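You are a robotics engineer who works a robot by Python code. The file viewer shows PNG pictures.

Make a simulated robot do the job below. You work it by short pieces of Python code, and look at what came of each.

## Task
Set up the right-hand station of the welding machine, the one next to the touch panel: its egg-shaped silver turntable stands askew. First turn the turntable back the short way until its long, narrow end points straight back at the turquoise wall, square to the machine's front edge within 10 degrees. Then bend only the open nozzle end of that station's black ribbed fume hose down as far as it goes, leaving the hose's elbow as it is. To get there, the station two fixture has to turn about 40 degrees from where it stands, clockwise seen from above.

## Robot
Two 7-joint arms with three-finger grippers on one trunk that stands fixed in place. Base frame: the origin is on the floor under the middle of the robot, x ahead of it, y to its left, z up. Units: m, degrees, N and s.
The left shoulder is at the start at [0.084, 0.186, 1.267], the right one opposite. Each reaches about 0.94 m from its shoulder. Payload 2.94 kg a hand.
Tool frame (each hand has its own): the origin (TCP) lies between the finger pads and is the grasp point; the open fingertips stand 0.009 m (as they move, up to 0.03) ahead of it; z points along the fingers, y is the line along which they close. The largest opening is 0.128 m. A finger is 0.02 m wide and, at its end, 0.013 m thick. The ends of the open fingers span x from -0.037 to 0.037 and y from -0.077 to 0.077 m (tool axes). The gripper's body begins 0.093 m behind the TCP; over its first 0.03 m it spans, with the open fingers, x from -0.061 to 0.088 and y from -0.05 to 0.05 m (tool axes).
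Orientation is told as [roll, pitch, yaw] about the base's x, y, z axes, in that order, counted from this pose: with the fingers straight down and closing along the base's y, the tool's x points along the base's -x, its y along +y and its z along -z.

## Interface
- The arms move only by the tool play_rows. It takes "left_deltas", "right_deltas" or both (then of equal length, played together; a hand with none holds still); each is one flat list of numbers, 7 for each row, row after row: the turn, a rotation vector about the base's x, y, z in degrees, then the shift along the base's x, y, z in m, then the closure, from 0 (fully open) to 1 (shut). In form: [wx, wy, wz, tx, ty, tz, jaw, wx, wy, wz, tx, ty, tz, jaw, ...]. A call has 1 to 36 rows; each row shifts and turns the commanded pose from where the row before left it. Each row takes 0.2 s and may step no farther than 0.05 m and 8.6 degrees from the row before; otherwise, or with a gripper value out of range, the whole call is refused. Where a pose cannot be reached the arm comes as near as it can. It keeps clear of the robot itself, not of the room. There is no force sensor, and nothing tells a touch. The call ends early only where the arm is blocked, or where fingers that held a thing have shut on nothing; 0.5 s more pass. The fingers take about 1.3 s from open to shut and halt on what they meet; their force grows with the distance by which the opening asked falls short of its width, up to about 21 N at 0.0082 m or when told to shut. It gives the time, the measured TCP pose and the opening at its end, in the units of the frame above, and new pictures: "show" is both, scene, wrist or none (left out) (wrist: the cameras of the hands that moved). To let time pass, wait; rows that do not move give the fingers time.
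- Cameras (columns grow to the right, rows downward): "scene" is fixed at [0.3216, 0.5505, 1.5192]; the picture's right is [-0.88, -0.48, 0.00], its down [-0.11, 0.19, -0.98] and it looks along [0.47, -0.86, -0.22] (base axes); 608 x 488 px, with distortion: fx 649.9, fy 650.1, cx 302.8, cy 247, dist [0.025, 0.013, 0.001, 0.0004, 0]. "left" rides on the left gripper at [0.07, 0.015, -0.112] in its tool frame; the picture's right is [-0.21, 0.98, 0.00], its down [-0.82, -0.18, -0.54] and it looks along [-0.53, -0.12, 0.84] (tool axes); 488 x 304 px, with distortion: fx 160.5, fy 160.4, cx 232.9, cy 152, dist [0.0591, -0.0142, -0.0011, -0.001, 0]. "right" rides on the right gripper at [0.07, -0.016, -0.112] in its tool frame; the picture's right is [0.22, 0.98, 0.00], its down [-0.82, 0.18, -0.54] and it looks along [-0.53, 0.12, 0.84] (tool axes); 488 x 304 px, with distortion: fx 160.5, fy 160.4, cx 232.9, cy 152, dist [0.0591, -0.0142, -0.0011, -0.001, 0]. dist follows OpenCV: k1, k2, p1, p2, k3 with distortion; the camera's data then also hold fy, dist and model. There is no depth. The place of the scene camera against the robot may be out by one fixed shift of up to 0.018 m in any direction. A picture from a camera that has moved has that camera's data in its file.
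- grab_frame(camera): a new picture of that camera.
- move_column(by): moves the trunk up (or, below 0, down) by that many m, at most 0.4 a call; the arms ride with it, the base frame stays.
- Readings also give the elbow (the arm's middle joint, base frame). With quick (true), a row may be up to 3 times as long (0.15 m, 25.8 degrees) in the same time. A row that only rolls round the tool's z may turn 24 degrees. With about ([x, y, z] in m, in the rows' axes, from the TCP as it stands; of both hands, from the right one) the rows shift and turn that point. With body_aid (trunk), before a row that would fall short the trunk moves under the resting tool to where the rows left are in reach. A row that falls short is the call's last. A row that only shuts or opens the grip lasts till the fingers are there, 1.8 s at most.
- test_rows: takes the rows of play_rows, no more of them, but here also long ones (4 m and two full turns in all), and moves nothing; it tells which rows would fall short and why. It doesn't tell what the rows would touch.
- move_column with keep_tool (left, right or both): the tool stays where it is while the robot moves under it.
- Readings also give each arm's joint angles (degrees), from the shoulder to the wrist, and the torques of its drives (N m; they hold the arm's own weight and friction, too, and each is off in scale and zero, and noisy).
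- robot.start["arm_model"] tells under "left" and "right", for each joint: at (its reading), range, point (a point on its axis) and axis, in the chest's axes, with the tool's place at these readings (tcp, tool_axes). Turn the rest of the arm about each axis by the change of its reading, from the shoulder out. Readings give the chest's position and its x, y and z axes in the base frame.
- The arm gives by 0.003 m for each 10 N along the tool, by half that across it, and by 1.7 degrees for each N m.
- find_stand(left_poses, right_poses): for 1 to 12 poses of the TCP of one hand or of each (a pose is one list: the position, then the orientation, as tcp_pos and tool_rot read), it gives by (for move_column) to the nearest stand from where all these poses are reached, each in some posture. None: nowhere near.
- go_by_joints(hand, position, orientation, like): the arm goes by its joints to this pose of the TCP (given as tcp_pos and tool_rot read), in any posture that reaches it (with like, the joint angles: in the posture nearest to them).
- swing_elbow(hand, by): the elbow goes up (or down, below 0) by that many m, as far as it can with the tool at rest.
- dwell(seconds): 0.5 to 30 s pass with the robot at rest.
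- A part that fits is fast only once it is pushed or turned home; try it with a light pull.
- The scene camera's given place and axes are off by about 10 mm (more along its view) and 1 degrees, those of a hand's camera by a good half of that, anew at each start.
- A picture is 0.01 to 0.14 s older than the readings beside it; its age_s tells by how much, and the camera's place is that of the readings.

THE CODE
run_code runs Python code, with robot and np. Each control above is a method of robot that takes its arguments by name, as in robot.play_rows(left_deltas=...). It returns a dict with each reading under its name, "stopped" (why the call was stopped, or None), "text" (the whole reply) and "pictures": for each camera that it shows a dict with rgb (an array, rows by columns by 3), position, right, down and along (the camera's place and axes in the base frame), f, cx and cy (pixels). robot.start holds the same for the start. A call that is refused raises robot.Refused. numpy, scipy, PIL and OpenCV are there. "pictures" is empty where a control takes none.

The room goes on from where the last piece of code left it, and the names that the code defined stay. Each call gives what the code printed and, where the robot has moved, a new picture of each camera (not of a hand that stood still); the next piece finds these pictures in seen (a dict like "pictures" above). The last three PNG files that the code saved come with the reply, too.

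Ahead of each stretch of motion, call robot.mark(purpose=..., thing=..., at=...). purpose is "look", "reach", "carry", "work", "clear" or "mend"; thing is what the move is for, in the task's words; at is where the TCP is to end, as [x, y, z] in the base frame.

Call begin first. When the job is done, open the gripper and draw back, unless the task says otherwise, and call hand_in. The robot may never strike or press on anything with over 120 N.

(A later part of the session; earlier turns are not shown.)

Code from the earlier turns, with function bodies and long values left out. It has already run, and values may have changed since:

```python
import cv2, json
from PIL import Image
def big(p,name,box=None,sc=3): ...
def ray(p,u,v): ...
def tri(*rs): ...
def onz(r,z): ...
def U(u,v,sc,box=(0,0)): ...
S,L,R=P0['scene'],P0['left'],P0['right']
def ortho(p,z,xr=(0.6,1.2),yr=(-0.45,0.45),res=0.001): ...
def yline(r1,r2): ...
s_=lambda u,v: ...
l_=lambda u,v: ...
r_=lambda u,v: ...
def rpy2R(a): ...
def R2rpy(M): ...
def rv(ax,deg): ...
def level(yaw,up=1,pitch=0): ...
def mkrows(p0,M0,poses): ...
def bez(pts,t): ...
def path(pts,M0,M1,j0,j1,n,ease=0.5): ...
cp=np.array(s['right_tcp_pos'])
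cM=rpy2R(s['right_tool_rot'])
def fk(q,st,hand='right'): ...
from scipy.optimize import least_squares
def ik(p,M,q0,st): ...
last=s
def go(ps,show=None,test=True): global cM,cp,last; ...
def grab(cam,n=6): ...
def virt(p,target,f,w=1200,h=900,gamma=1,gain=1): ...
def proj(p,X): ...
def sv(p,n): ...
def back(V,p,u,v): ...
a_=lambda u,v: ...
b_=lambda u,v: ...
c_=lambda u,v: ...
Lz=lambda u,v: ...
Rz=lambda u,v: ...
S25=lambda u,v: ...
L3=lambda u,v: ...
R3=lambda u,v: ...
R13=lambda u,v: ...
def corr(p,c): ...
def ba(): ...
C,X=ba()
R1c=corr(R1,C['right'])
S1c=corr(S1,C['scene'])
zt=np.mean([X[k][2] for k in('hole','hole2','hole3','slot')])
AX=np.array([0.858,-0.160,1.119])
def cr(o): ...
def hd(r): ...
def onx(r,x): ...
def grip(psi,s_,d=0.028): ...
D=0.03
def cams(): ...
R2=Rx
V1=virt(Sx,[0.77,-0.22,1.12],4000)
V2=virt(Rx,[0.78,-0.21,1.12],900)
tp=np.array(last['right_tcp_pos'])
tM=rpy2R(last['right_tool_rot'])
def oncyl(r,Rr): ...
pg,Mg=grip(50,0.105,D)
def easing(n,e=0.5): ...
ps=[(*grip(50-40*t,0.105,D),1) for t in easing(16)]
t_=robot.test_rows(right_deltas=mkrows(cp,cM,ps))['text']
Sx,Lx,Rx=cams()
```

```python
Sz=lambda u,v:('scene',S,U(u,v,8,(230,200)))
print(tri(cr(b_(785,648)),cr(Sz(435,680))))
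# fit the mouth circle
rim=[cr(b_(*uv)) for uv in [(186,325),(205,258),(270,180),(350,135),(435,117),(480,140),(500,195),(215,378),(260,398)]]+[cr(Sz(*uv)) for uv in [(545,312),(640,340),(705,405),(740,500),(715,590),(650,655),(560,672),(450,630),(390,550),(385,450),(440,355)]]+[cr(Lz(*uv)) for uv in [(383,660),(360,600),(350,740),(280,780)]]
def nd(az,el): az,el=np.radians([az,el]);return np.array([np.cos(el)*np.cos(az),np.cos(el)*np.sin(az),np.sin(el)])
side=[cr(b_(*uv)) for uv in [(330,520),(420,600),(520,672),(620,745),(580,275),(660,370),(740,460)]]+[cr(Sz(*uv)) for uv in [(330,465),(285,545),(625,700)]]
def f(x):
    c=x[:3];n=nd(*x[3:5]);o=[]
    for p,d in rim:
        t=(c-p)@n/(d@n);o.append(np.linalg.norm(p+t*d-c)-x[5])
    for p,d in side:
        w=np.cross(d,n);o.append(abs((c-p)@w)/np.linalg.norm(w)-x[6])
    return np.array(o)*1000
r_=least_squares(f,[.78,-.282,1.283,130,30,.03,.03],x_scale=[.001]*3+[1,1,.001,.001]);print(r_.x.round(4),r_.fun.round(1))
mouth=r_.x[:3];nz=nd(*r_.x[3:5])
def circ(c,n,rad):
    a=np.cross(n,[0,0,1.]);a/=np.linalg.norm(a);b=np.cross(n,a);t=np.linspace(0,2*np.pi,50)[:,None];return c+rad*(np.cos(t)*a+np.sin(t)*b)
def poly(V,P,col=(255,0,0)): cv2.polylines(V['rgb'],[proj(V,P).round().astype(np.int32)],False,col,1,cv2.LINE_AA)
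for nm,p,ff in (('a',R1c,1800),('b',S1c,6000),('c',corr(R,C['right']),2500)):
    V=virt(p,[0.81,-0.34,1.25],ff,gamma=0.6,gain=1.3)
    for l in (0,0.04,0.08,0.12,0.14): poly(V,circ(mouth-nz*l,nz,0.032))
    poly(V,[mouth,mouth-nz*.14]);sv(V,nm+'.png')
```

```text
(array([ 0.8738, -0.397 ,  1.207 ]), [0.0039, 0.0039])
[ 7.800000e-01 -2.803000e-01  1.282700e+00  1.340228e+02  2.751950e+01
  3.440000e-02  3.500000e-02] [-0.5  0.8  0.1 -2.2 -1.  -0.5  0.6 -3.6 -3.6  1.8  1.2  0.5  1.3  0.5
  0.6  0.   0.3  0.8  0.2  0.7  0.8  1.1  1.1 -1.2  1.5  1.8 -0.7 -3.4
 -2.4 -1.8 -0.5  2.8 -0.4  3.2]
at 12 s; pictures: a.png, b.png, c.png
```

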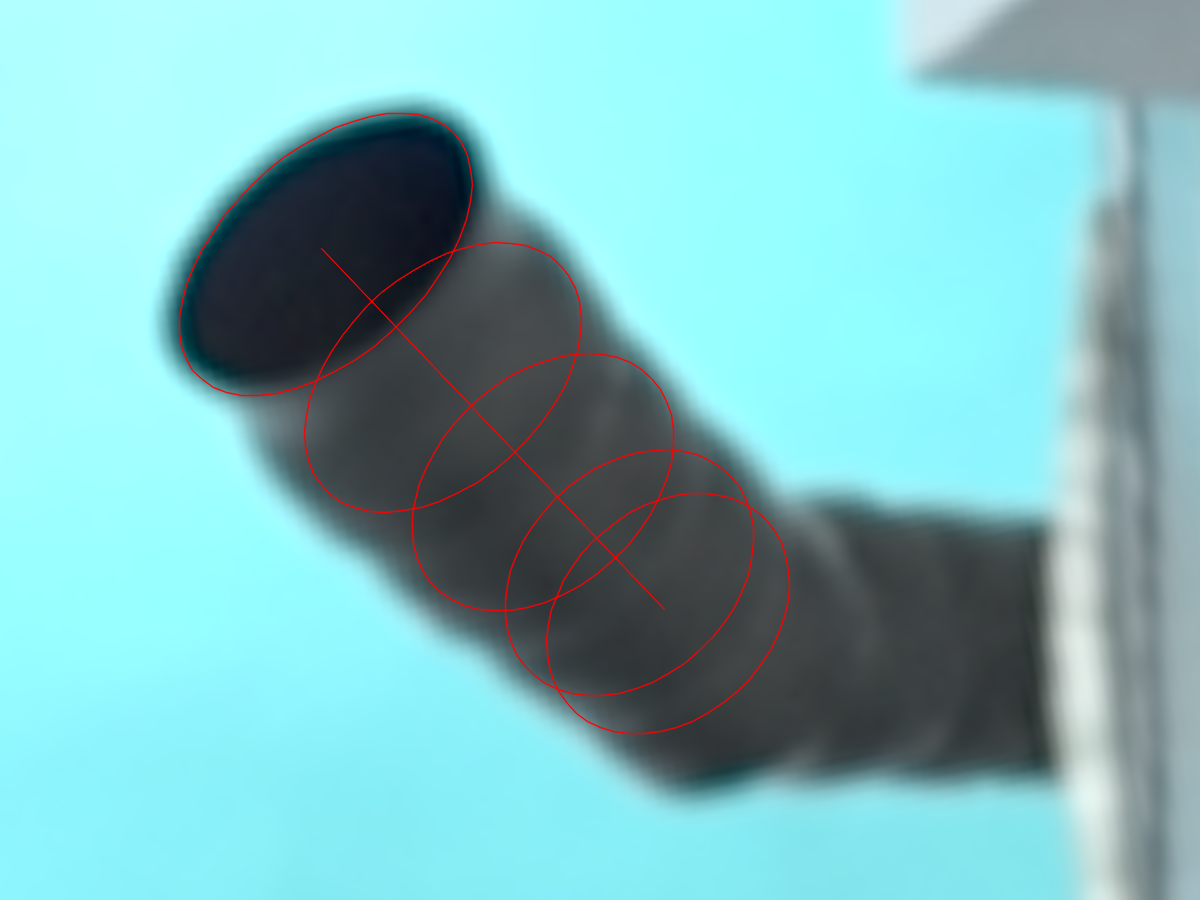

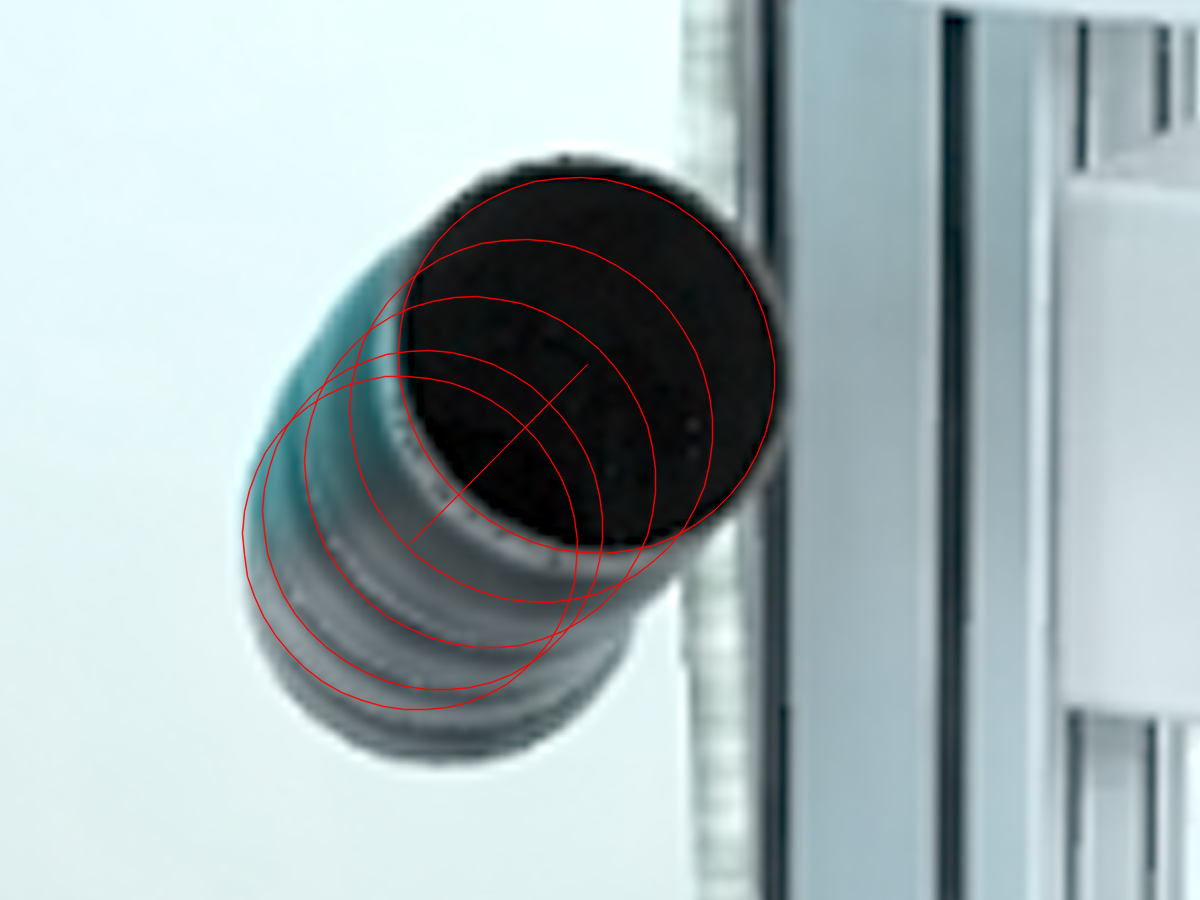

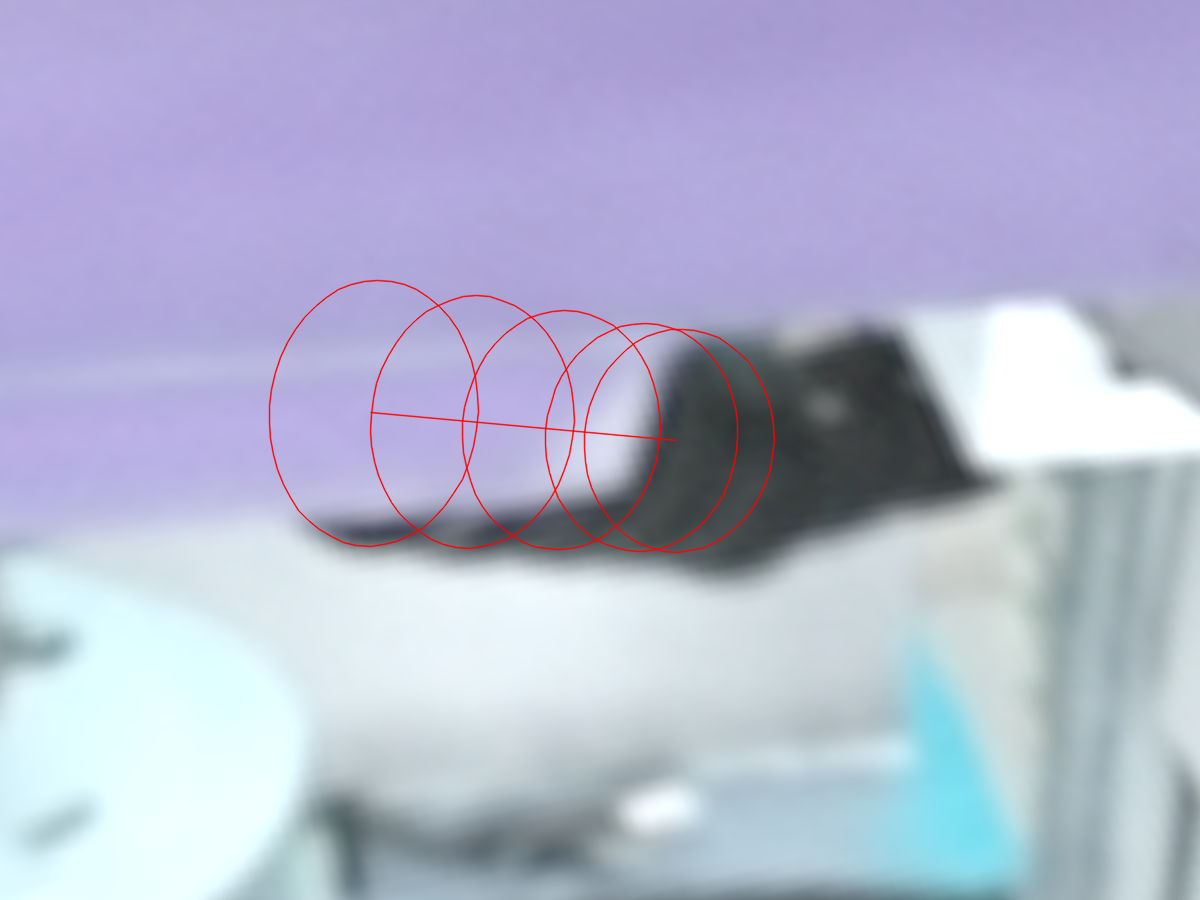

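```python
H=np.array([0.872,-0.395,1.208])
ch=mouth-H;az=np.degrees(np.arctan2(ch[1],ch[0]));print(az,np.linalg.norm(ch),np.degrees(np.arcsin(ch[2]/np.linalg.norm(ch))))
hax=nd(az-90-2,0)
def boxpts(x,y,z,n=7): return np.array(np.meshgrid(np.linspace(*x,n),np.linspace(*y,n),np.linspace(*z,n))).reshape(3,-1).T
sp=np.random.randn(300,3);sp/=np.linalg.norm(sp,axis=1)[:,None]
HAND=np.r_[boxpts((-.061,.061),(-.05,.05),(-.155,-.093)),boxpts((.06,.1),(-.035,.005),(-.145,-.105)),boxpts((-.04,.04),(.04,.085),(-.065,.02)),boxpts((-.012,.012),(-.085,-.04),(-.065,.02)),sp*.06+[0,0,-.24],sp*.045+[0,0,-.18]]
OB={'panel':([.665,-.7,1.325],[.79,-.397,1.52]),'estop':([.69,-.545,1.18],[.75,-.497,1.265]),'btnbox':([.735,-.565,1.16],[.79,-.485,1.285]),'column':([.785,-.58,.8],[.875,-.48,1.7]),'shield':([.61,-.5,1.44],[.8,.7,1.5]),'beam':([.78,-.5,1.41],[.87,.7,1.5]),'stand':([.785,-.28,.85],[.94,-.07,1.08]),'pins':([.55,-.55,.85],[.85,-.27,.97])}
def clear(p,M):
    P=HAND@M.T+p;o={k:np.linalg.norm(np.maximum(0,np.maximum(np.array(a)-P,P-np.array(b))),axis=1).min() for k,(a,b) in OB.items()}
    o['tt']=np.hypot(np.maximum(0,np.linalg.norm(P[:,:2]-AX[:2],axis=1)-.097),np.maximum(0,abs(P[:,2]-1.119)-.007)).min()
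    return {k:round(float(v),3) for k,v in o.items() if v<0.07}
G=mouth-nz*0.042
def npose(yaw,up,dz=0.006):
    z=nd(yaw,up);y=np.cross(z,nz);y/=np.linalg.norm(y);return G-z*dz,np.c_[np.cross(y,z),y,z]
def arc(p,M,a): Q=rv(hax,-a);return H+Q@(p-H),Q@M
tang=np.cross(hax,G-H);tang/=np.linalg.norm(tang)
for yaw,up in [(15,0),(20,0),(20,8),(25,0),(25,8),(30,10)]:
    p,M=npose(yaw,up);print(yaw,up,'skew',np.degrees(np.arcsin(M[:,2]@nz)).round(),'closing vs tangent',np.degrees(np.arccos(M[:,1]@tang)).round())
    q=np.array([55,25,25,95,-120,55,-100.])
    for a in (0,27,57,72):
        pp,MM=arc(p,M,a);q,e=ik(pp,MM,q,last);print('   ',a,pp.round(3),clear(pp,MM),q.round(),round(e,1))
big({'rgb':(255*(R['rgb']/255.)**0.6).astype(np.uint8)},'a.png',(400,190,488,304),9)
sv(virt(R2,[0.87,-0.38,1.22],900,gamma=0.6,gain=1.5),'b.png')
sv(virt(S1c,[0.88,-0.5,1.1],2500,gamma=0.8),'c.png')
```

```text
128.7183545437381 0.16492379030754856 26.94225841076374
15 0 skew -25.0 closing vs tangent 11.0
    0 [ 0.8   -0.309  1.263] {'panel': 0.008, 'beam': 0.053, 'tt': 0.063} [  66.   27.   29.   96. -138.   59.  -81.] 0.0
    27 [ 0.792 -0.298  1.206] {'panel': 0.058, 'stand': 0.041, 'tt': 0.019} [  55.   27.   23.   95. -123.   38. -115.] 0.1
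    57 [ 0.803 -0.312  1.144] {'column': 0.069, 'stand': 0.032, 'pins': 0.04, 'tt': 0.048} [  53.   61.  -23.   79. -142.  -19.  -87.] 0.1
    72 [ 0.815 -0.329  1.118] {'column': 0.038, 'stand': 0.041, 'pins': 0.004, 'tt': 0.028} [  58.   60.  -30.   65. -151.  -34.  -90.] 0.0
20 0 skew -21.0 closing vs tangent 8.0
    0 [ 0.8   -0.309  1.263] {'panel': 0.004, 'estop': 0.063, 'btnbox': 0.065, 'beam': 0.053, 'tt': 0.063} [  66.   30.   28.   92. -129.   59.  -85.] 0.0
    27 [ 0.793 -0.299  1.207] {'panel': 0.053, 'stand': 0.042, 'tt': 0.022} [  56.   28.   25.   92. -117.   45. -122.] 0.0
    57 [ 0.803 -0.313  1.144] {'column': 0.063, 'stand': 0.033, 'pins': 0.057, 'tt': 0.046} [  52.   32.   20.   83.  -90.   36. -172.] 14.6
    72 [ 0.815 -0.329  1.119] {'btnbox': 0.061, 'column': 0.035, 'stand': 0.041, 'pins': 0.02, 'tt': 0.027} [  48.   44.    5.   86.  -90.   21. -172.] 45.6
20 8 skew -17.0 closing vs tangent 16.0
    0 [ 0.8   -0.309  1.262] {'panel': 0.012, 'estop': 0.062, 'btnbox': 0.065, 'beam': 0.052, 'tt': 0.064} [  64.   26.   30.   92. -124.   52.  -91.] 0.0
    27 [ 0.793 -0.299  1.206] {'panel': 0.059, 'stand': 0.039, 'tt': 0.014} [  59.   22.   32.   88. -105.   47. -138.] 0.1
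    57 [ 0.803 -0.313  1.144] {'estop': 0.063, 'btnbox': 0.06, 'column': 0.051, 'stand': 0.027, 'pins': 0.039, 'tt': 0.046} [  54.   28.   27.   82.  -90.   46. -172.] 36.3
    72 [ 0.816 -0.329  1.119] {'estop': 0.061, 'btnbox': 0.051, 'column': 0.018, 'stand': 0.043, 'pins': 0.013, 'tt': 0.034} [  50.   40.   13.   86.  -90.   33. -172.] 69.5
25 0 skew -17.0 closing vs tangent 6.0
    0 [ 0.8   -0.31   1.263] {'panel': 0.002, 'estop': 0.053, 'btnbox': 0.054, 'beam': 0.053, 'tt': 0.064} [  66.   33.   28.   89. -121.   60.  -91.] 0.0
    27 [ 0.793 -0.299  1.207] {'panel': 0.049, 'stand': 0.042, 'tt': 0.026} [  58.   30.   26.   90. -112.   50. -127.] 0.0
    57 [ 0.803 -0.313  1.145] {'estop': 0.066, 'btnbox': 0.059, 'column': 0.058, 'stand': 0.035, 'tt': 0.045} [  53.   34.   20.   81.  -90.   41. -172.] 10.5
    72 [ 0.815 -0.329  1.119] {'estop': 0.064, 'btnbox': 0.051, 'column': 0.032, 'stand': 0.041, 'pins': 0.029, 'tt': 0.027} [  49.   46.    6.   85.  -90.   26. -172.] 39.6
25 8 skew -13.0 closing vs tangent 13.0
    0 [ 0.801 -0.31   1.262] {'panel': 0.009, 'estop': 0.051, 'btnbox': 0.053, 'beam': 0.052, 'tt': 0.063} [  64.   29.   30.   88. -115.   54.  -97.] 0.0
    27 [ 0.793 -0.299  1.206] {'panel': 0.055, 'estop': 0.062, 'btnbox': 0.068, 'stand': 0.04, 'tt': 0.017} [  60.   25.   32.   85. -101.   52. -140.] 0.0
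    57 [ 0.803 -0.314  1.144] {'estop': 0.056, 'btnbox': 0.049, 'column': 0.044, 'stand': 0.029, 'pins': 0.056, 'tt': 0.047} [  55.   31.   26.   80.  -90.   50. -172.] 31.6
    72 [ 0.815 -0.33   1.119] {'estop': 0.053, 'btnbox': 0.04, 'column': 0.015, 'stand': 0.043, 'pins': 0.024, 'tt': 0.035} [  51.   42.   12.   84.  -90.   37. -172.] 62.3
30 10 skew -8.0 closing vs tangent 12.0
    0 [ 0.801 -0.31   1.262] {'panel': 0.008, 'estop': 0.042, 'btnbox': 0.041, 'column': 0.062, 'beam': 0.052, 'tt': 0.064} [  66.   30.   32.   84. -107.   56. -105.] 0.0
    27 [ 0.793 -0.3    1.206] {'panel': 0.053, 'estop': 0.05, 'btnbox': 0.054, 'stand': 0.04, 'tt': 0.018} [  62.   27.   34.   80.  -97.   58. -145.] 0.0
    57 [ 0.804 -0.314  1.145] {'estop': 0.046, 'btnbox': 0.034, 'column': 0.035, 'stand': 0.029, 'pins': 0.069, 'tt': 0.048} [  57.   32.   27.   77.  -90.   56. -172.] 32.7
    72 [ 0.816 -0.33   1.12 ] {'estop': 0.043, 'btnbox': 0.026, 'column': 0.008, 'stand': 0.043, 'pins': 0.033, 'tt': 0.037} [  52.   43.   13.   83.  -90.   43. -172.] 61.2
at 12 s; pictures: a.png, b.png, c.png
```

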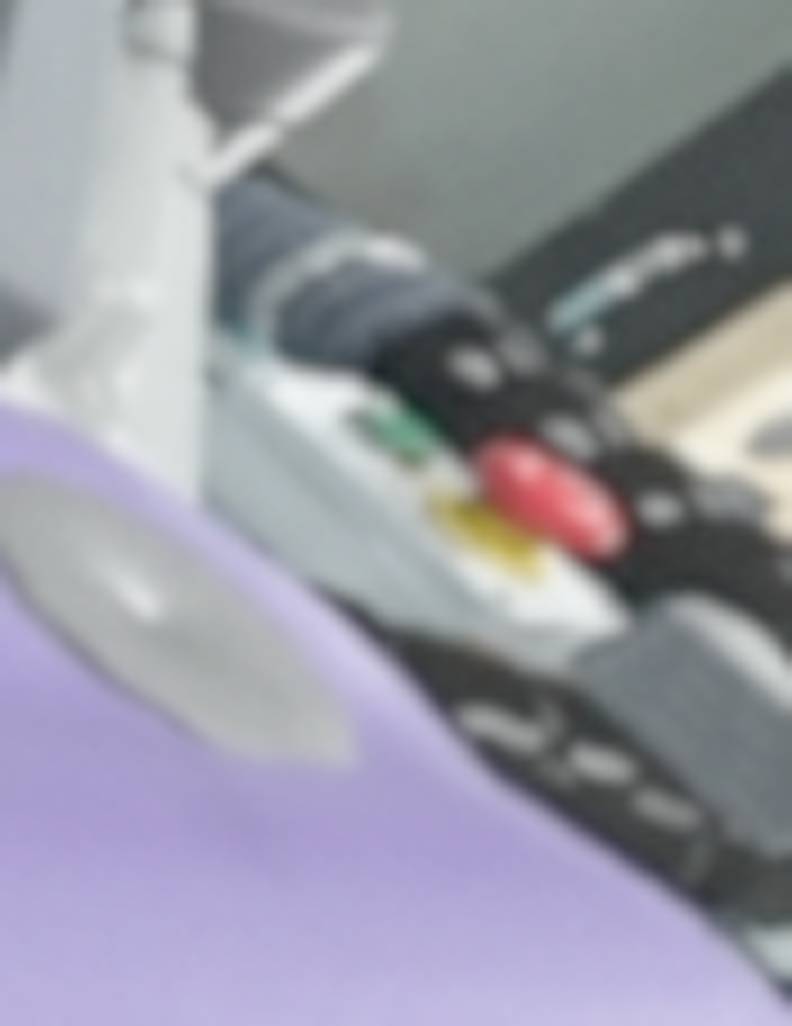

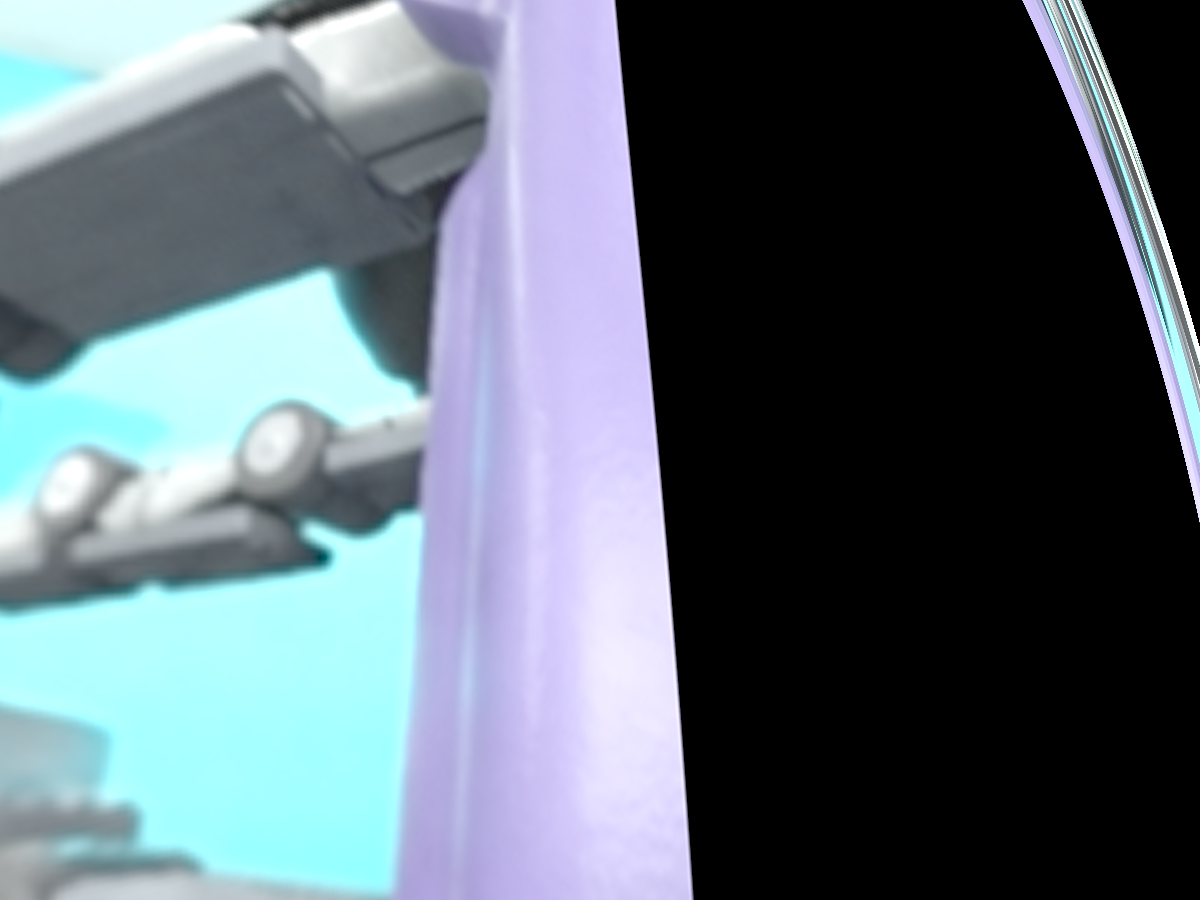

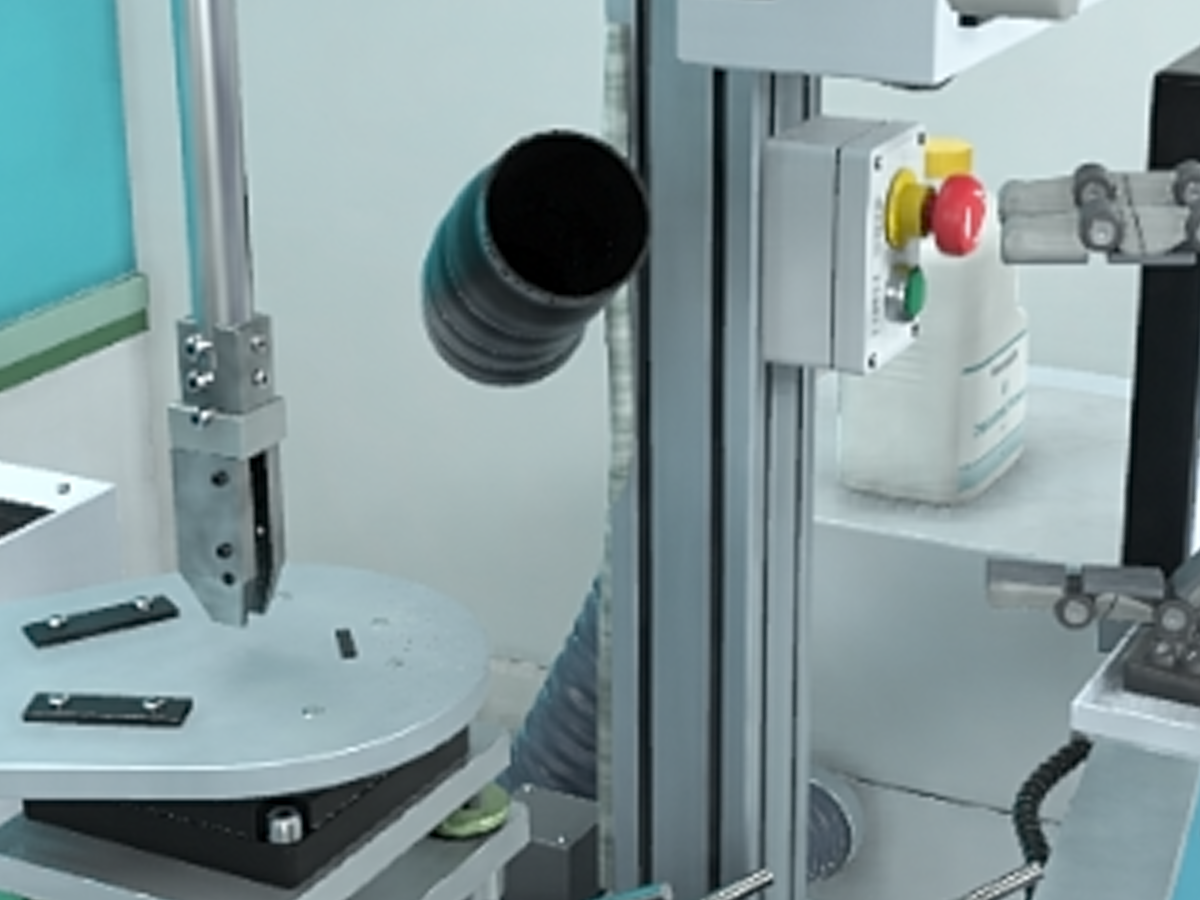

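```python
ctrl=[H,mouth-nz*0.08,mouth]
NZ=[];NL=[]
for t in np.linspace(0,1,60):
    c=bez(ctrl,t);n=bez(ctrl,t+1e-3)-c;n/=np.linalg.norm(n);P=circ(c,n,0.035);NZ.append(P);NL+=[(1-t)*0.165]*len(P)
NZ=np.concatenate(NZ);NL=np.array(NL)
def noz(a): return (NZ-H)@rv(hax,-a).T+H
def gaps(p,M,a,half=0.064):
    P=(noz(a)-p)@M;o=[]
    for x0,x1 in((.017,.037),(-.037,-.017)):
        m=np.where((P[:,0]>x0)&(P[:,0]<x1)&(P[:,2]<0.009))[0]
        if len(m)==0:o.append(None);continue
        i=m[P[m,1].argmax()];o.append((round(half-P[i,1],4),round(P[i,2],3),round(NL[i],3)))
    o.append(('palm',round(P[:,2].min()+.093,3)))
    return o
YAW=12
def hM(a): return level(YAW)@rv([0,0,1],18-0.92*a)
M=hM(0);m=np.where(abs(NL-0.022)<0.0015)[0];K0=NZ[m[(NZ[m]@M[:,1]).argmax()]];print('contact',K0)
CK=bez(ctrl,1-0.022/0.165)
def hpose(a,lift=0):
    M=hM(a);N=noz(a);K=N[m[(N[m]@M[:,1]).argmax()]]
    c=H+rv(hax,-a)@(CK-H);n=rv(hax,-a)@nz;u=M[:,1]-n*(n@M[:,1]);K=c+0.035*u/np.linalg.norm(u)
    return K-M@np.array([0.034,0.064-lift,-0.008]),M
q=np.array([55,25,25,95,-130,55,-90.])
for a in (0,15,27,40,50,57,65,72):
    p,M=hpose(a);q,e=ik(p,M,q,last);print(a,p.round(3),str(gaps(p,M,a)).replace('np.float64',''),clear(p,M),q.round(),round(e,1))
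pin,Min=hpose(0,0.008)
ppre=pin-Min[:,2]*0.095+Min[:,0]*0.02
for t in (0,.25,.5,.75,1):
    p=ppre*(1-t)+pin*t;print(p.round(3),str(gaps(p,Min,0)).replace('np.float64',''),clear(p,Min))
```

```text
contact [ 0.79816176 -0.31118286  1.30298678]
0 [ 0.81  -0.32   1.232] [((-0.0004), (-0.011), (0.02)), ((0.0114), (0.008), (0.078)), ('palm', (0.041))] {'panel': 0.024, 'tt': 0.04} [  62.   29.   25.   94. -139.   52.  -91.] 0.0
15 [ 0.804 -0.318  1.205] [((-0.0004), (-0.015), (0.017)), ((0.0098), (0.008), (0.078)), ('palm', (0.041))] {'panel': 0.043, 'stand': 0.044, 'tt': 0.044} [  58.   31.   21.   95. -138.   47. -101.] 0.0
27 [ 0.802 -0.319  1.183] [((-0.0004), (-0.014), (0.017)), ((0.0083), (0.005), (0.076)), ('palm', (0.042))] {'panel': 0.063, 'stand': 0.038, 'tt': 0.057} [  54.   34.   17.   95. -136.   42. -110.] 0.0
40 [ 0.804 -0.325  1.159] [((-0.0001), (-0.011), (0.02)), ((0.0056), (0.006), (0.076)), ('palm', (0.043))] {'stand': 0.052, 'tt': 0.063} [  51.   38.   13.   93. -134.   36. -120.] 0.0
50 [ 0.808 -0.333  1.142] [((-0.0001), (-0.009), (0.02)), ((0.0034), (0.007), (0.076)), ('palm', (0.044))] {'btnbox': 0.065, 'stand': 0.061, 'tt': 0.042} [  50.   41.   10.   91. -132.   31. -127.] 0.0
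57 [ 0.813 -0.339  1.132] [((-0.0), (-0.01), (0.02)), ((0.0029), (0.004), (0.076)), ('palm', (0.044))] {'btnbox': 0.059, 'column': 0.064, 'stand': 0.062, 'tt': 0.033} [  49.   44.    7.   89. -130.   27. -133.] 0.0
65 [ 0.819 -0.348  1.12 ] [((0.0), (-0.007), (0.02)), ((0.0012), (0.005), (0.076)), ('palm', (0.044))] {'estop': 0.067, 'btnbox': 0.052, 'column': 0.054, 'stand': 0.044, 'pins': 0.058, 'tt': 0.026} [  49.   47.    2.   86. -127.   22. -139.] 0.0
72 [ 0.826 -0.357  1.112] [((-0.0002), (-0.001), (0.039)), ((-0.0001), (0.008), (0.081)), ('palm', (0.045))] {'estop': 0.063, 'btnbox': 0.046, 'column': 0.04, 'stand': 0.034, 'pins': 0.044, 'tt': 0.018} [  50.   51.   -2.   83. -124.   17. -145.] 0.0
[ 0.714 -0.324  1.246] [None, None, ('palm', (0.136))] {'panel': 0.011}
[ 0.738 -0.324  1.244] [None, None, ('palm', (0.112))] {'panel': 0.012}
[ 0.762 -0.323  1.243] [((0.0146), (0.006), (0.0)), None, ('palm', (0.088))] {'panel': 0.014, 'tt': 0.065}
[ 0.787 -0.323  1.241] [((0.0064), (0.005), (0.011)), ((0.0316), (0.007), (0.067)), ('palm', (0.065))] {'panel': 0.015, 'tt': 0.054}
[ 0.811 -0.323  1.24 ] [((0.0076), (-0.011), (0.02)), ((0.0194), (0.008), (0.078)), ('palm', (0.041))] {'panel': 0.016, 'btnbox': 0.07, 'tt': 0.047}
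at 12 s; pictures: none, as the robot has not moved
```

```python
YAW=10
pin,Min=hpose(0,0.008)
ppre=pin-Min[:,2]*0.085+Min[:,0]*0.045
pb=cp-cM[:,2]*0.04
ps0=[(cp,cM,0.78)]+path([cp,pb],cM,cM,0.78,0.78,3)
ps1=path([pb,pb+[-0.02,-0.05,0.03],ppre+[-0.03,0.02,-0.01],ppre],cM,Min,0.78,0,11)
ps1=[(p,M,max(0,0.78*(1-(i+1)/7))) for i,(p,M,j) in enumerate(ps1)]
t_=robot.test_rows(right_deltas=mkrows(cp,cM,ps0+ps1+[(pin,Min,0)]+[(*hpose(a),0) for a in range(0,73,6)]))['text'];print(t_)
for p,M,j in ps1: print(p.round(3),clear(p,M),np.linalg.norm((HAND@M.T+p)[::5,None]-NZ[None,::5],axis=2).min().round(3))
if 'every row' in t_:
    robot.mark(purpose='clear',thing='egg-shaped silver turntable',at=pb.round(3).tolist())
    r=go(ps0)
    robot.mark(purpose='reach',thing='nozzle end of the black ribbed fume hose',at=pin.round(3).tolist())
    r=go(ps1)
    Sx,Lx,Rx=cams();R3c=Rx;S3c=Sx
    V=virt(Rx,[0.84,-0.38,1.24],1100,gamma=0.6,gain=1.3)
    for t in (0,20,40,59): poly(V,NZ[t*50:t*50+50])
    sv(V,'a.png');sv(virt(Sx,[0.78,-0.3,1.24],3000),'b.png')
```

```text
every row is in reach
[ 0.707 -0.164  1.124] {'stand': 0.057, 'tt': 0.044} 0.093
[ 0.703 -0.177  1.133] {'stand': 0.061, 'tt': 0.043} 0.083
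[ 0.699 -0.192  1.147] {'stand': 0.065, 'tt': 0.045} 0.068
[ 0.697 -0.21   1.164] {'stand': 0.068, 'tt': 0.05} 0.055
[ 0.696 -0.228  1.183] {'tt': 0.056} 0.043
[ 0.696 -0.246  1.203] {'tt': 0.06} 0.033
[ 0.699 -0.262  1.221] {'tt': 0.065} 0.029
[ 0.703 -0.275  1.235] {'panel': 0.057} 0.029
[ 0.709 -0.285  1.245] {'panel': 0.042} 0.023
[ 0.714 -0.292  1.251] {'panel': 0.032} 0.021
[ 0.719 -0.296  1.254] {'panel': 0.027} 0.021
stopped None cmd [ 0.71   -0.1556  1.1178] [ 90.   0. -80.]
{'t': 14.0, 'right_tcp_pos': [0.7084, -0.1551, 1.1176], 'right_tool_rot': [90.2, 0.1, -79.8], 'right_finger_gap': 0.0279, 'right_joint angles': [45.8, -3.0, 18.0, 118.4, -162.8, 49.4, -110.7], 'right_joint torques': [17.68, 2.05, -2.01, 9.02, 0.68, -1.85, 0.02], 'right_elbow': [0.2243, -0.1506, 0.8977], 'chest position': [0.0442, -0.001, 1.2413]}
stopped None cmd [ 0.719  -0.2959  1.2535] [ 90.  18. -80.]
{'t': 16.5, 'right_tcp_pos': [0.7202, -0.2973, 1.2537], 'right_tool_rot': [90.1, 17.7, -79.9], 'right_finger_gap': 0.1282, 'right_joint angles': [63.7, 12.9, 37.2, 115.7, -149.5, 72.2, -95.1], 'right_joint torques': [19.49, 8.14, -2.09, 7.22, 0.7, -1.81, 0.01], 'right_elbow': [0.3374, -0.2286, 0.9719], 'chest position': [0.044, -0.0, 1.2406]}
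at 17 s; pictures: scene, right, a.png, b.png
```

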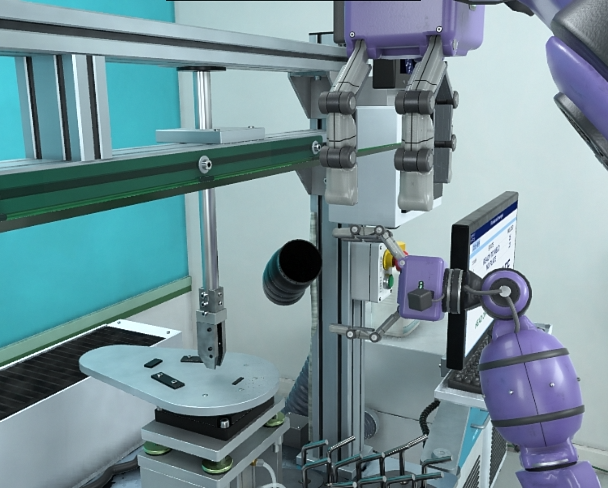

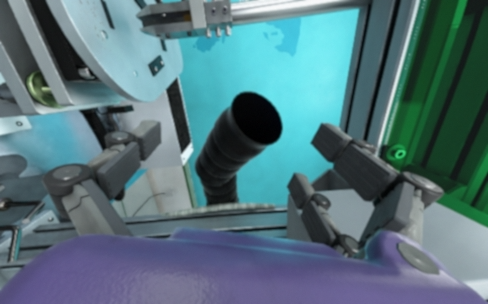

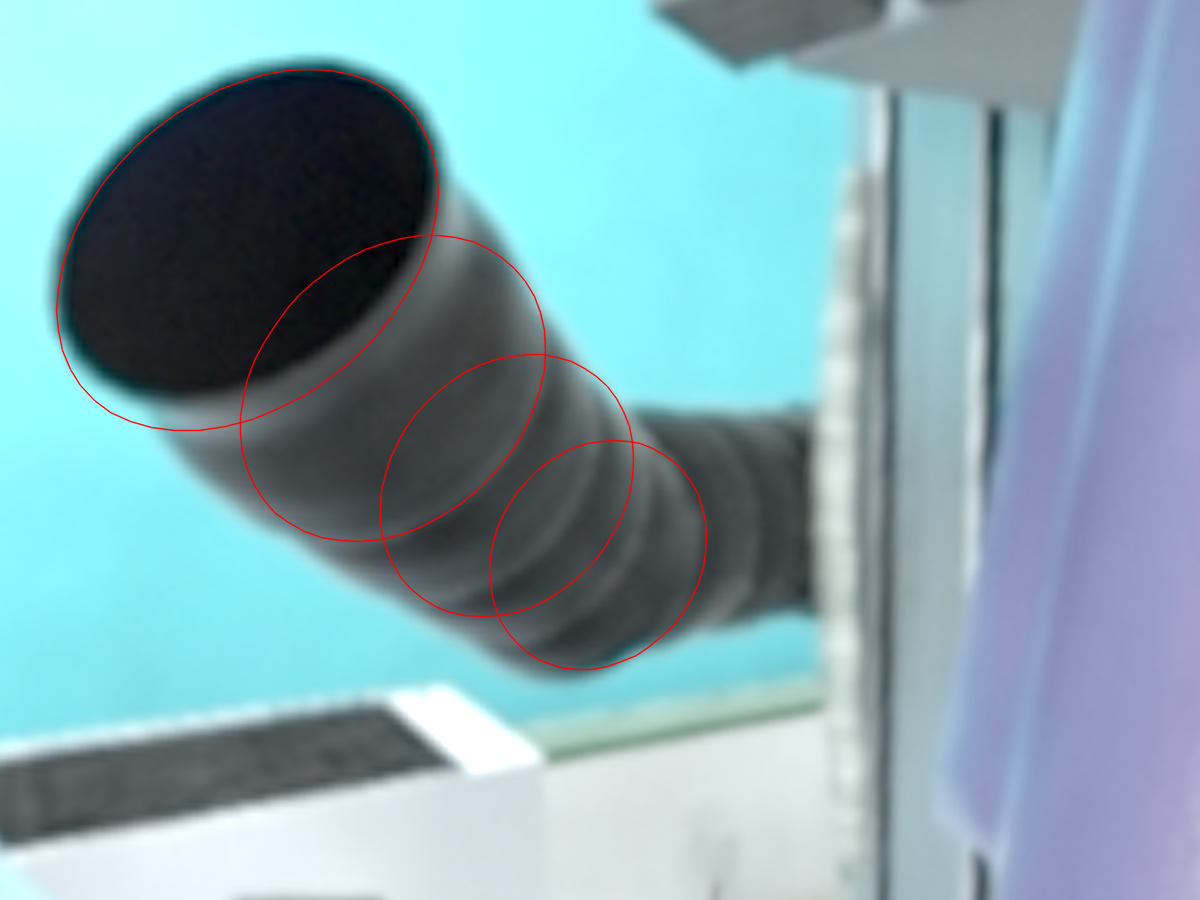

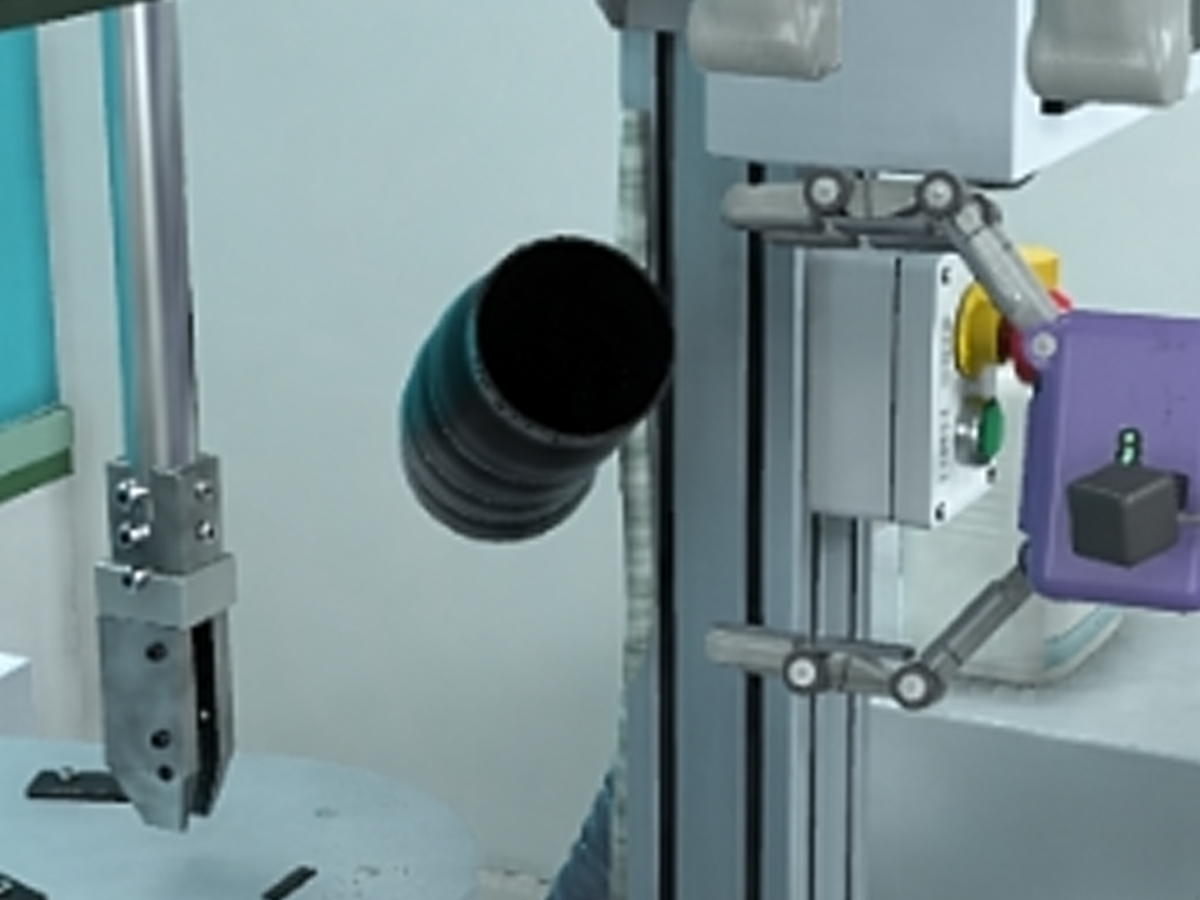

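```python
pin,Min=hpose(0,0.009)
ps=path([cp,cp+Min[:,2]*0.05+Min[:,1]*0.004-Min[:,0]*0.022,pin],cM,Min,0,0,6)
for p,M,j in ps: print(p.round(3),str(gaps(p,M,0)).replace('np.float64',''),clear(p,M))
r=go(ps)
Sx,Lx,Rx=cams();log=[(-4,r,Sx,Lx,Rx)]
d=np.abs(Sx['f32']-S3c['f32']).max(2)[270:310,255:305];print('nozzle change',d.max(),d.mean())
sv(virt(Sx,[0.8,-0.31,1.24],4000,gamma=0.7),'a.png')
sv(virt(Rx,[0.84,-0.38,1.24],600,gamma=0.6,gain=1.2),'b.png')
```

```text
[ 0.732 -0.299  1.253] [None, None, ('palm', (0.114))] {'panel': 0.024}
[ 0.749 -0.304  1.251] [None, None, ('palm', (0.097))] {'panel': 0.019, 'beam': 0.067, 'tt': 0.065}
[ 0.768 -0.309  1.249] [((0.0089), (0.007), (0.0)), ((0.0412), (0.008), (0.045)), ('palm', (0.079))] {'panel': 0.015, 'beam': 0.068, 'tt': 0.058}
[ 0.786 -0.315  1.246] [((0.0062), (-0.002), (0.0)), ((0.028), (0.005), (0.056)), ('palm', (0.062))] {'panel': 0.013, 'tt': 0.053}
[ 0.801 -0.32   1.243] [((0.0074), (-0.011), (0.008)), ((0.0224), (0.008), (0.07)), ('palm', (0.049))] {'panel': 0.014, 'tt': 0.05}
[ 0.81  -0.324  1.241] [((0.0085), (-0.016), (0.017)), ((0.0217), (0.006), (0.078)), ('palm', (0.04))] {'panel': 0.016, 'tt': 0.048}
stopped None cmd [ 0.8102 -0.3236  1.2406] [ 90.  18. -80.]
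{'t': 18.1, 'right_tcp_pos': [0.8109, -0.3234, 1.2409], 'right_tool_rot': [90.2, 17.7, -79.7], 'right_finger_gap': 0.1282, 'right_joint angles': [69.7, 17.3, 37.4, 94.9, -146.5, 60.8, -102.9], 'right_joint torques': [22.76, 10.2, -1.97, 8.95, 0.82, -1.68, 0.03], 'right_elbow': [0.3638, -0.245, 1.0066], 'chest position': [0.0441, -0.0001, 1.2406]}
nozzle change 19.666668 1.1670005
at 18 s; pictures: scene, right, a.png, b.png
```

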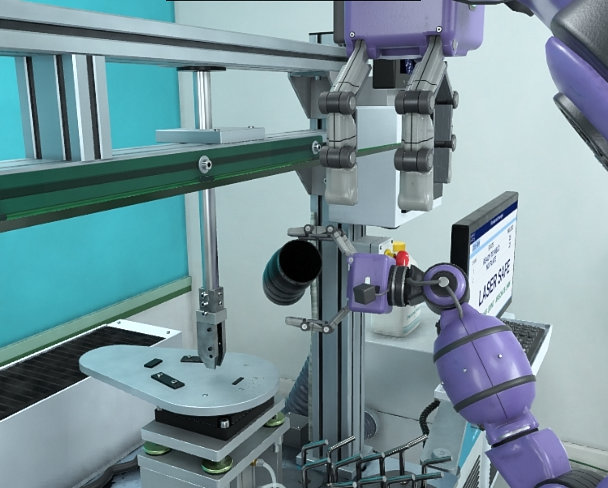

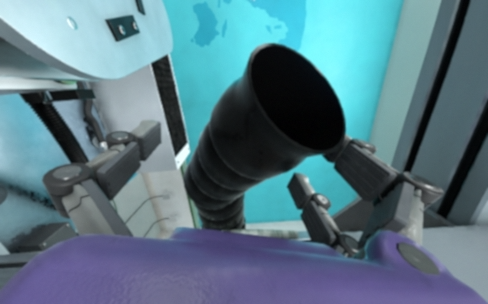

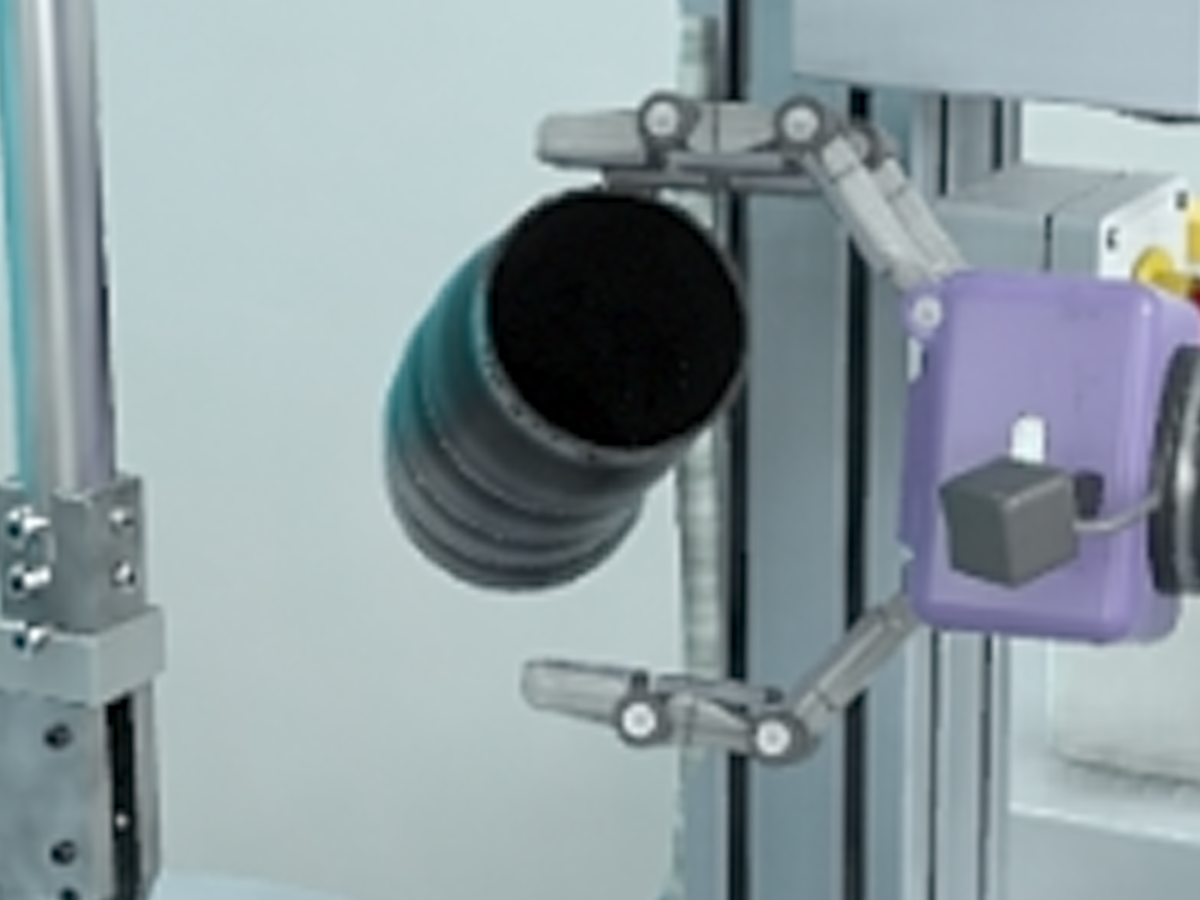

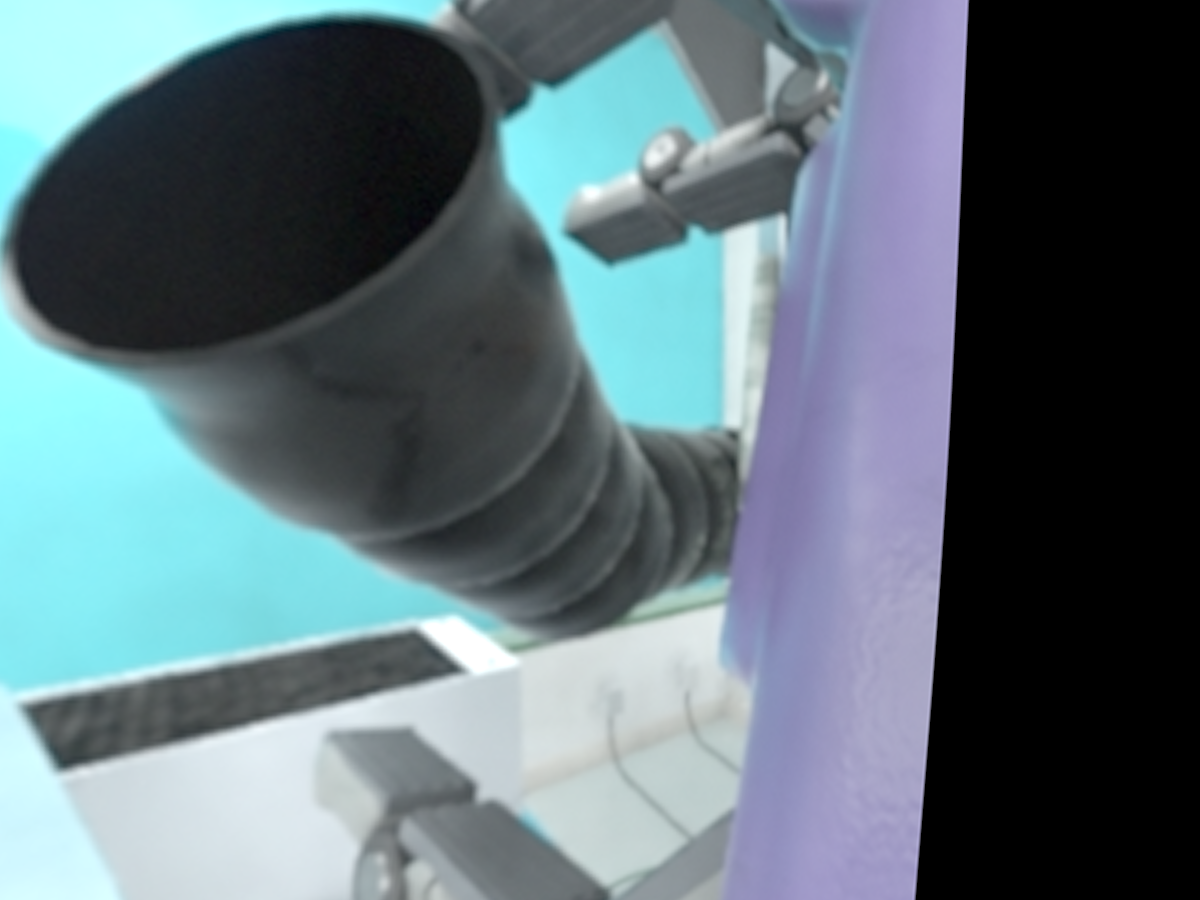

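```python
from scipy.ndimage import map_coordinates
def fitmouth(x0,ims,rad=None):
    x=np.array(x0,float)
    for w in (0.008,0.005,0.003):
        rays=[]
        for p in ims:
            g=np.log(p['f32'].mean(2)+12);n=nd(*x[3:5]);rr=np.linspace(x[5]-w,x[5]+w,41)
            uv=np.array([proj(p,circ(x[:3],n,r_)[:-1]) for r_ in rr])
            v=map_coordinates(g,[uv[...,1],uv[...,0]],order=3,mode='nearest');dv=np.gradient(v,axis=0)
            for k in range(v.shape[1]):
                i=dv[:,k].argmax()
                if 0<i<40: rays.append(ray(p,*uv[i,k]))
        O=np.array([r_[0] for r_ in rays]);Dd=np.array([r_[1] for r_ in rays])
        def f(x):
            n=nd(*x[3:5]);t=(x[:3]-O)@n/(Dd@n);e=(np.linalg.norm(O+t[:,None]*Dd-x[:3],axis=1)-x[5])*1000
            return np.r_[e,0 if rad is None else (x[5]-rad)*1e4]
        q=least_squares(f,x,x_scale=[.001]*3+[1,1,.001],loss='cauchy',f_scale=0.7);x=q.x
    return x,np.median(abs(q.fun))
m0,e=fitmouth([*mouth,134,33,0.033],[Sx,Rx]);print(m0.round(4),e)
acur=-4
def press(a1,n):
    global acur,Sx,Lx,Rx
    ps=[(*hpose(a),0) for a in acur+(a1-acur)*easing(n,0.3)]
    r=go(ps);acur=a1
    Sx,Lx,Rx=cams();log.append((a1,r,Sx,Lx,Rx));report(a1)
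def report(a1):
    Q=rv(hax,-a1);c=H+Q@(m0[:3]-H);n=Q@nd(*m0[3:5])
    g=np.array([*c,np.degrees(np.arctan2(n[1],n[0])),np.degrees(np.arcsin(n[2])),m0[5]])
    x,e=fitmouth(g,[Sx,Rx],m0[5]);print('pred',g.round(4),'\nmeas',x.round(4),e);mlog.append((a1,x))
    V=virt(Sx,[0.85,-0.37,1.2],4500,gamma=0.6);poly(V,circ(x[:3],nd(*x[3:5]),x[5]));poly(V,NZ[:50],(255,255,0));sv(V,'a.png')
    V=virt(Rx,[0.85,-0.36,1.2],600,gamma=0.6,gain=1.2);poly(V,circ(x[:3],nd(*x[3:5]),x[5]));poly(V,NZ[:50],(255,255,0));sv(V,'b.png')
mlog=[(0,m0)]
np.set_printoptions(suppress=True)
robot.mark(purpose='work',thing='nozzle end of the black ribbed fume hose',at=hpose(50)[0].round(3).tolist())
acur=-2
press(20,8)
```

```text
[ 7.792000e-01 -2.805000e-01  1.284200e+00  1.357383e+02  3.179280e+01
  3.310000e-02] 0.3485722340931009
stopped None cmd [ 0.8016 -0.3184  1.1961] [ 90.   -0.4 -80. ]
{'t': 20.0, 'right_tcp_pos': [0.8025, -0.3176, 1.199], 'right_tool_rot': [90.1, -0.3, -80.1], 'right_finger_gap': 0.1282, 'right_joint angles': [61.9, 19.1, 31.9, 96.8, -143.5, 54.3, -117.1], 'right_joint torques': [18.46, 9.86, 0.46, 7.66, 0.11, -0.89, -0.02], 'right_elbow': [0.332, -0.2652, 0.9739], 'chest position': [0.0436, 0.0003, 1.2404]}
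pred [  0.769   -0.2667   1.2292 134.5483  12.0033   0.0331] 
meas [  0.7719  -0.2636   1.2335 132.0847  15.1573   0.0337] 0.6259642070402249
at 20 s; pictures: scene, right, a.png, b.png
```

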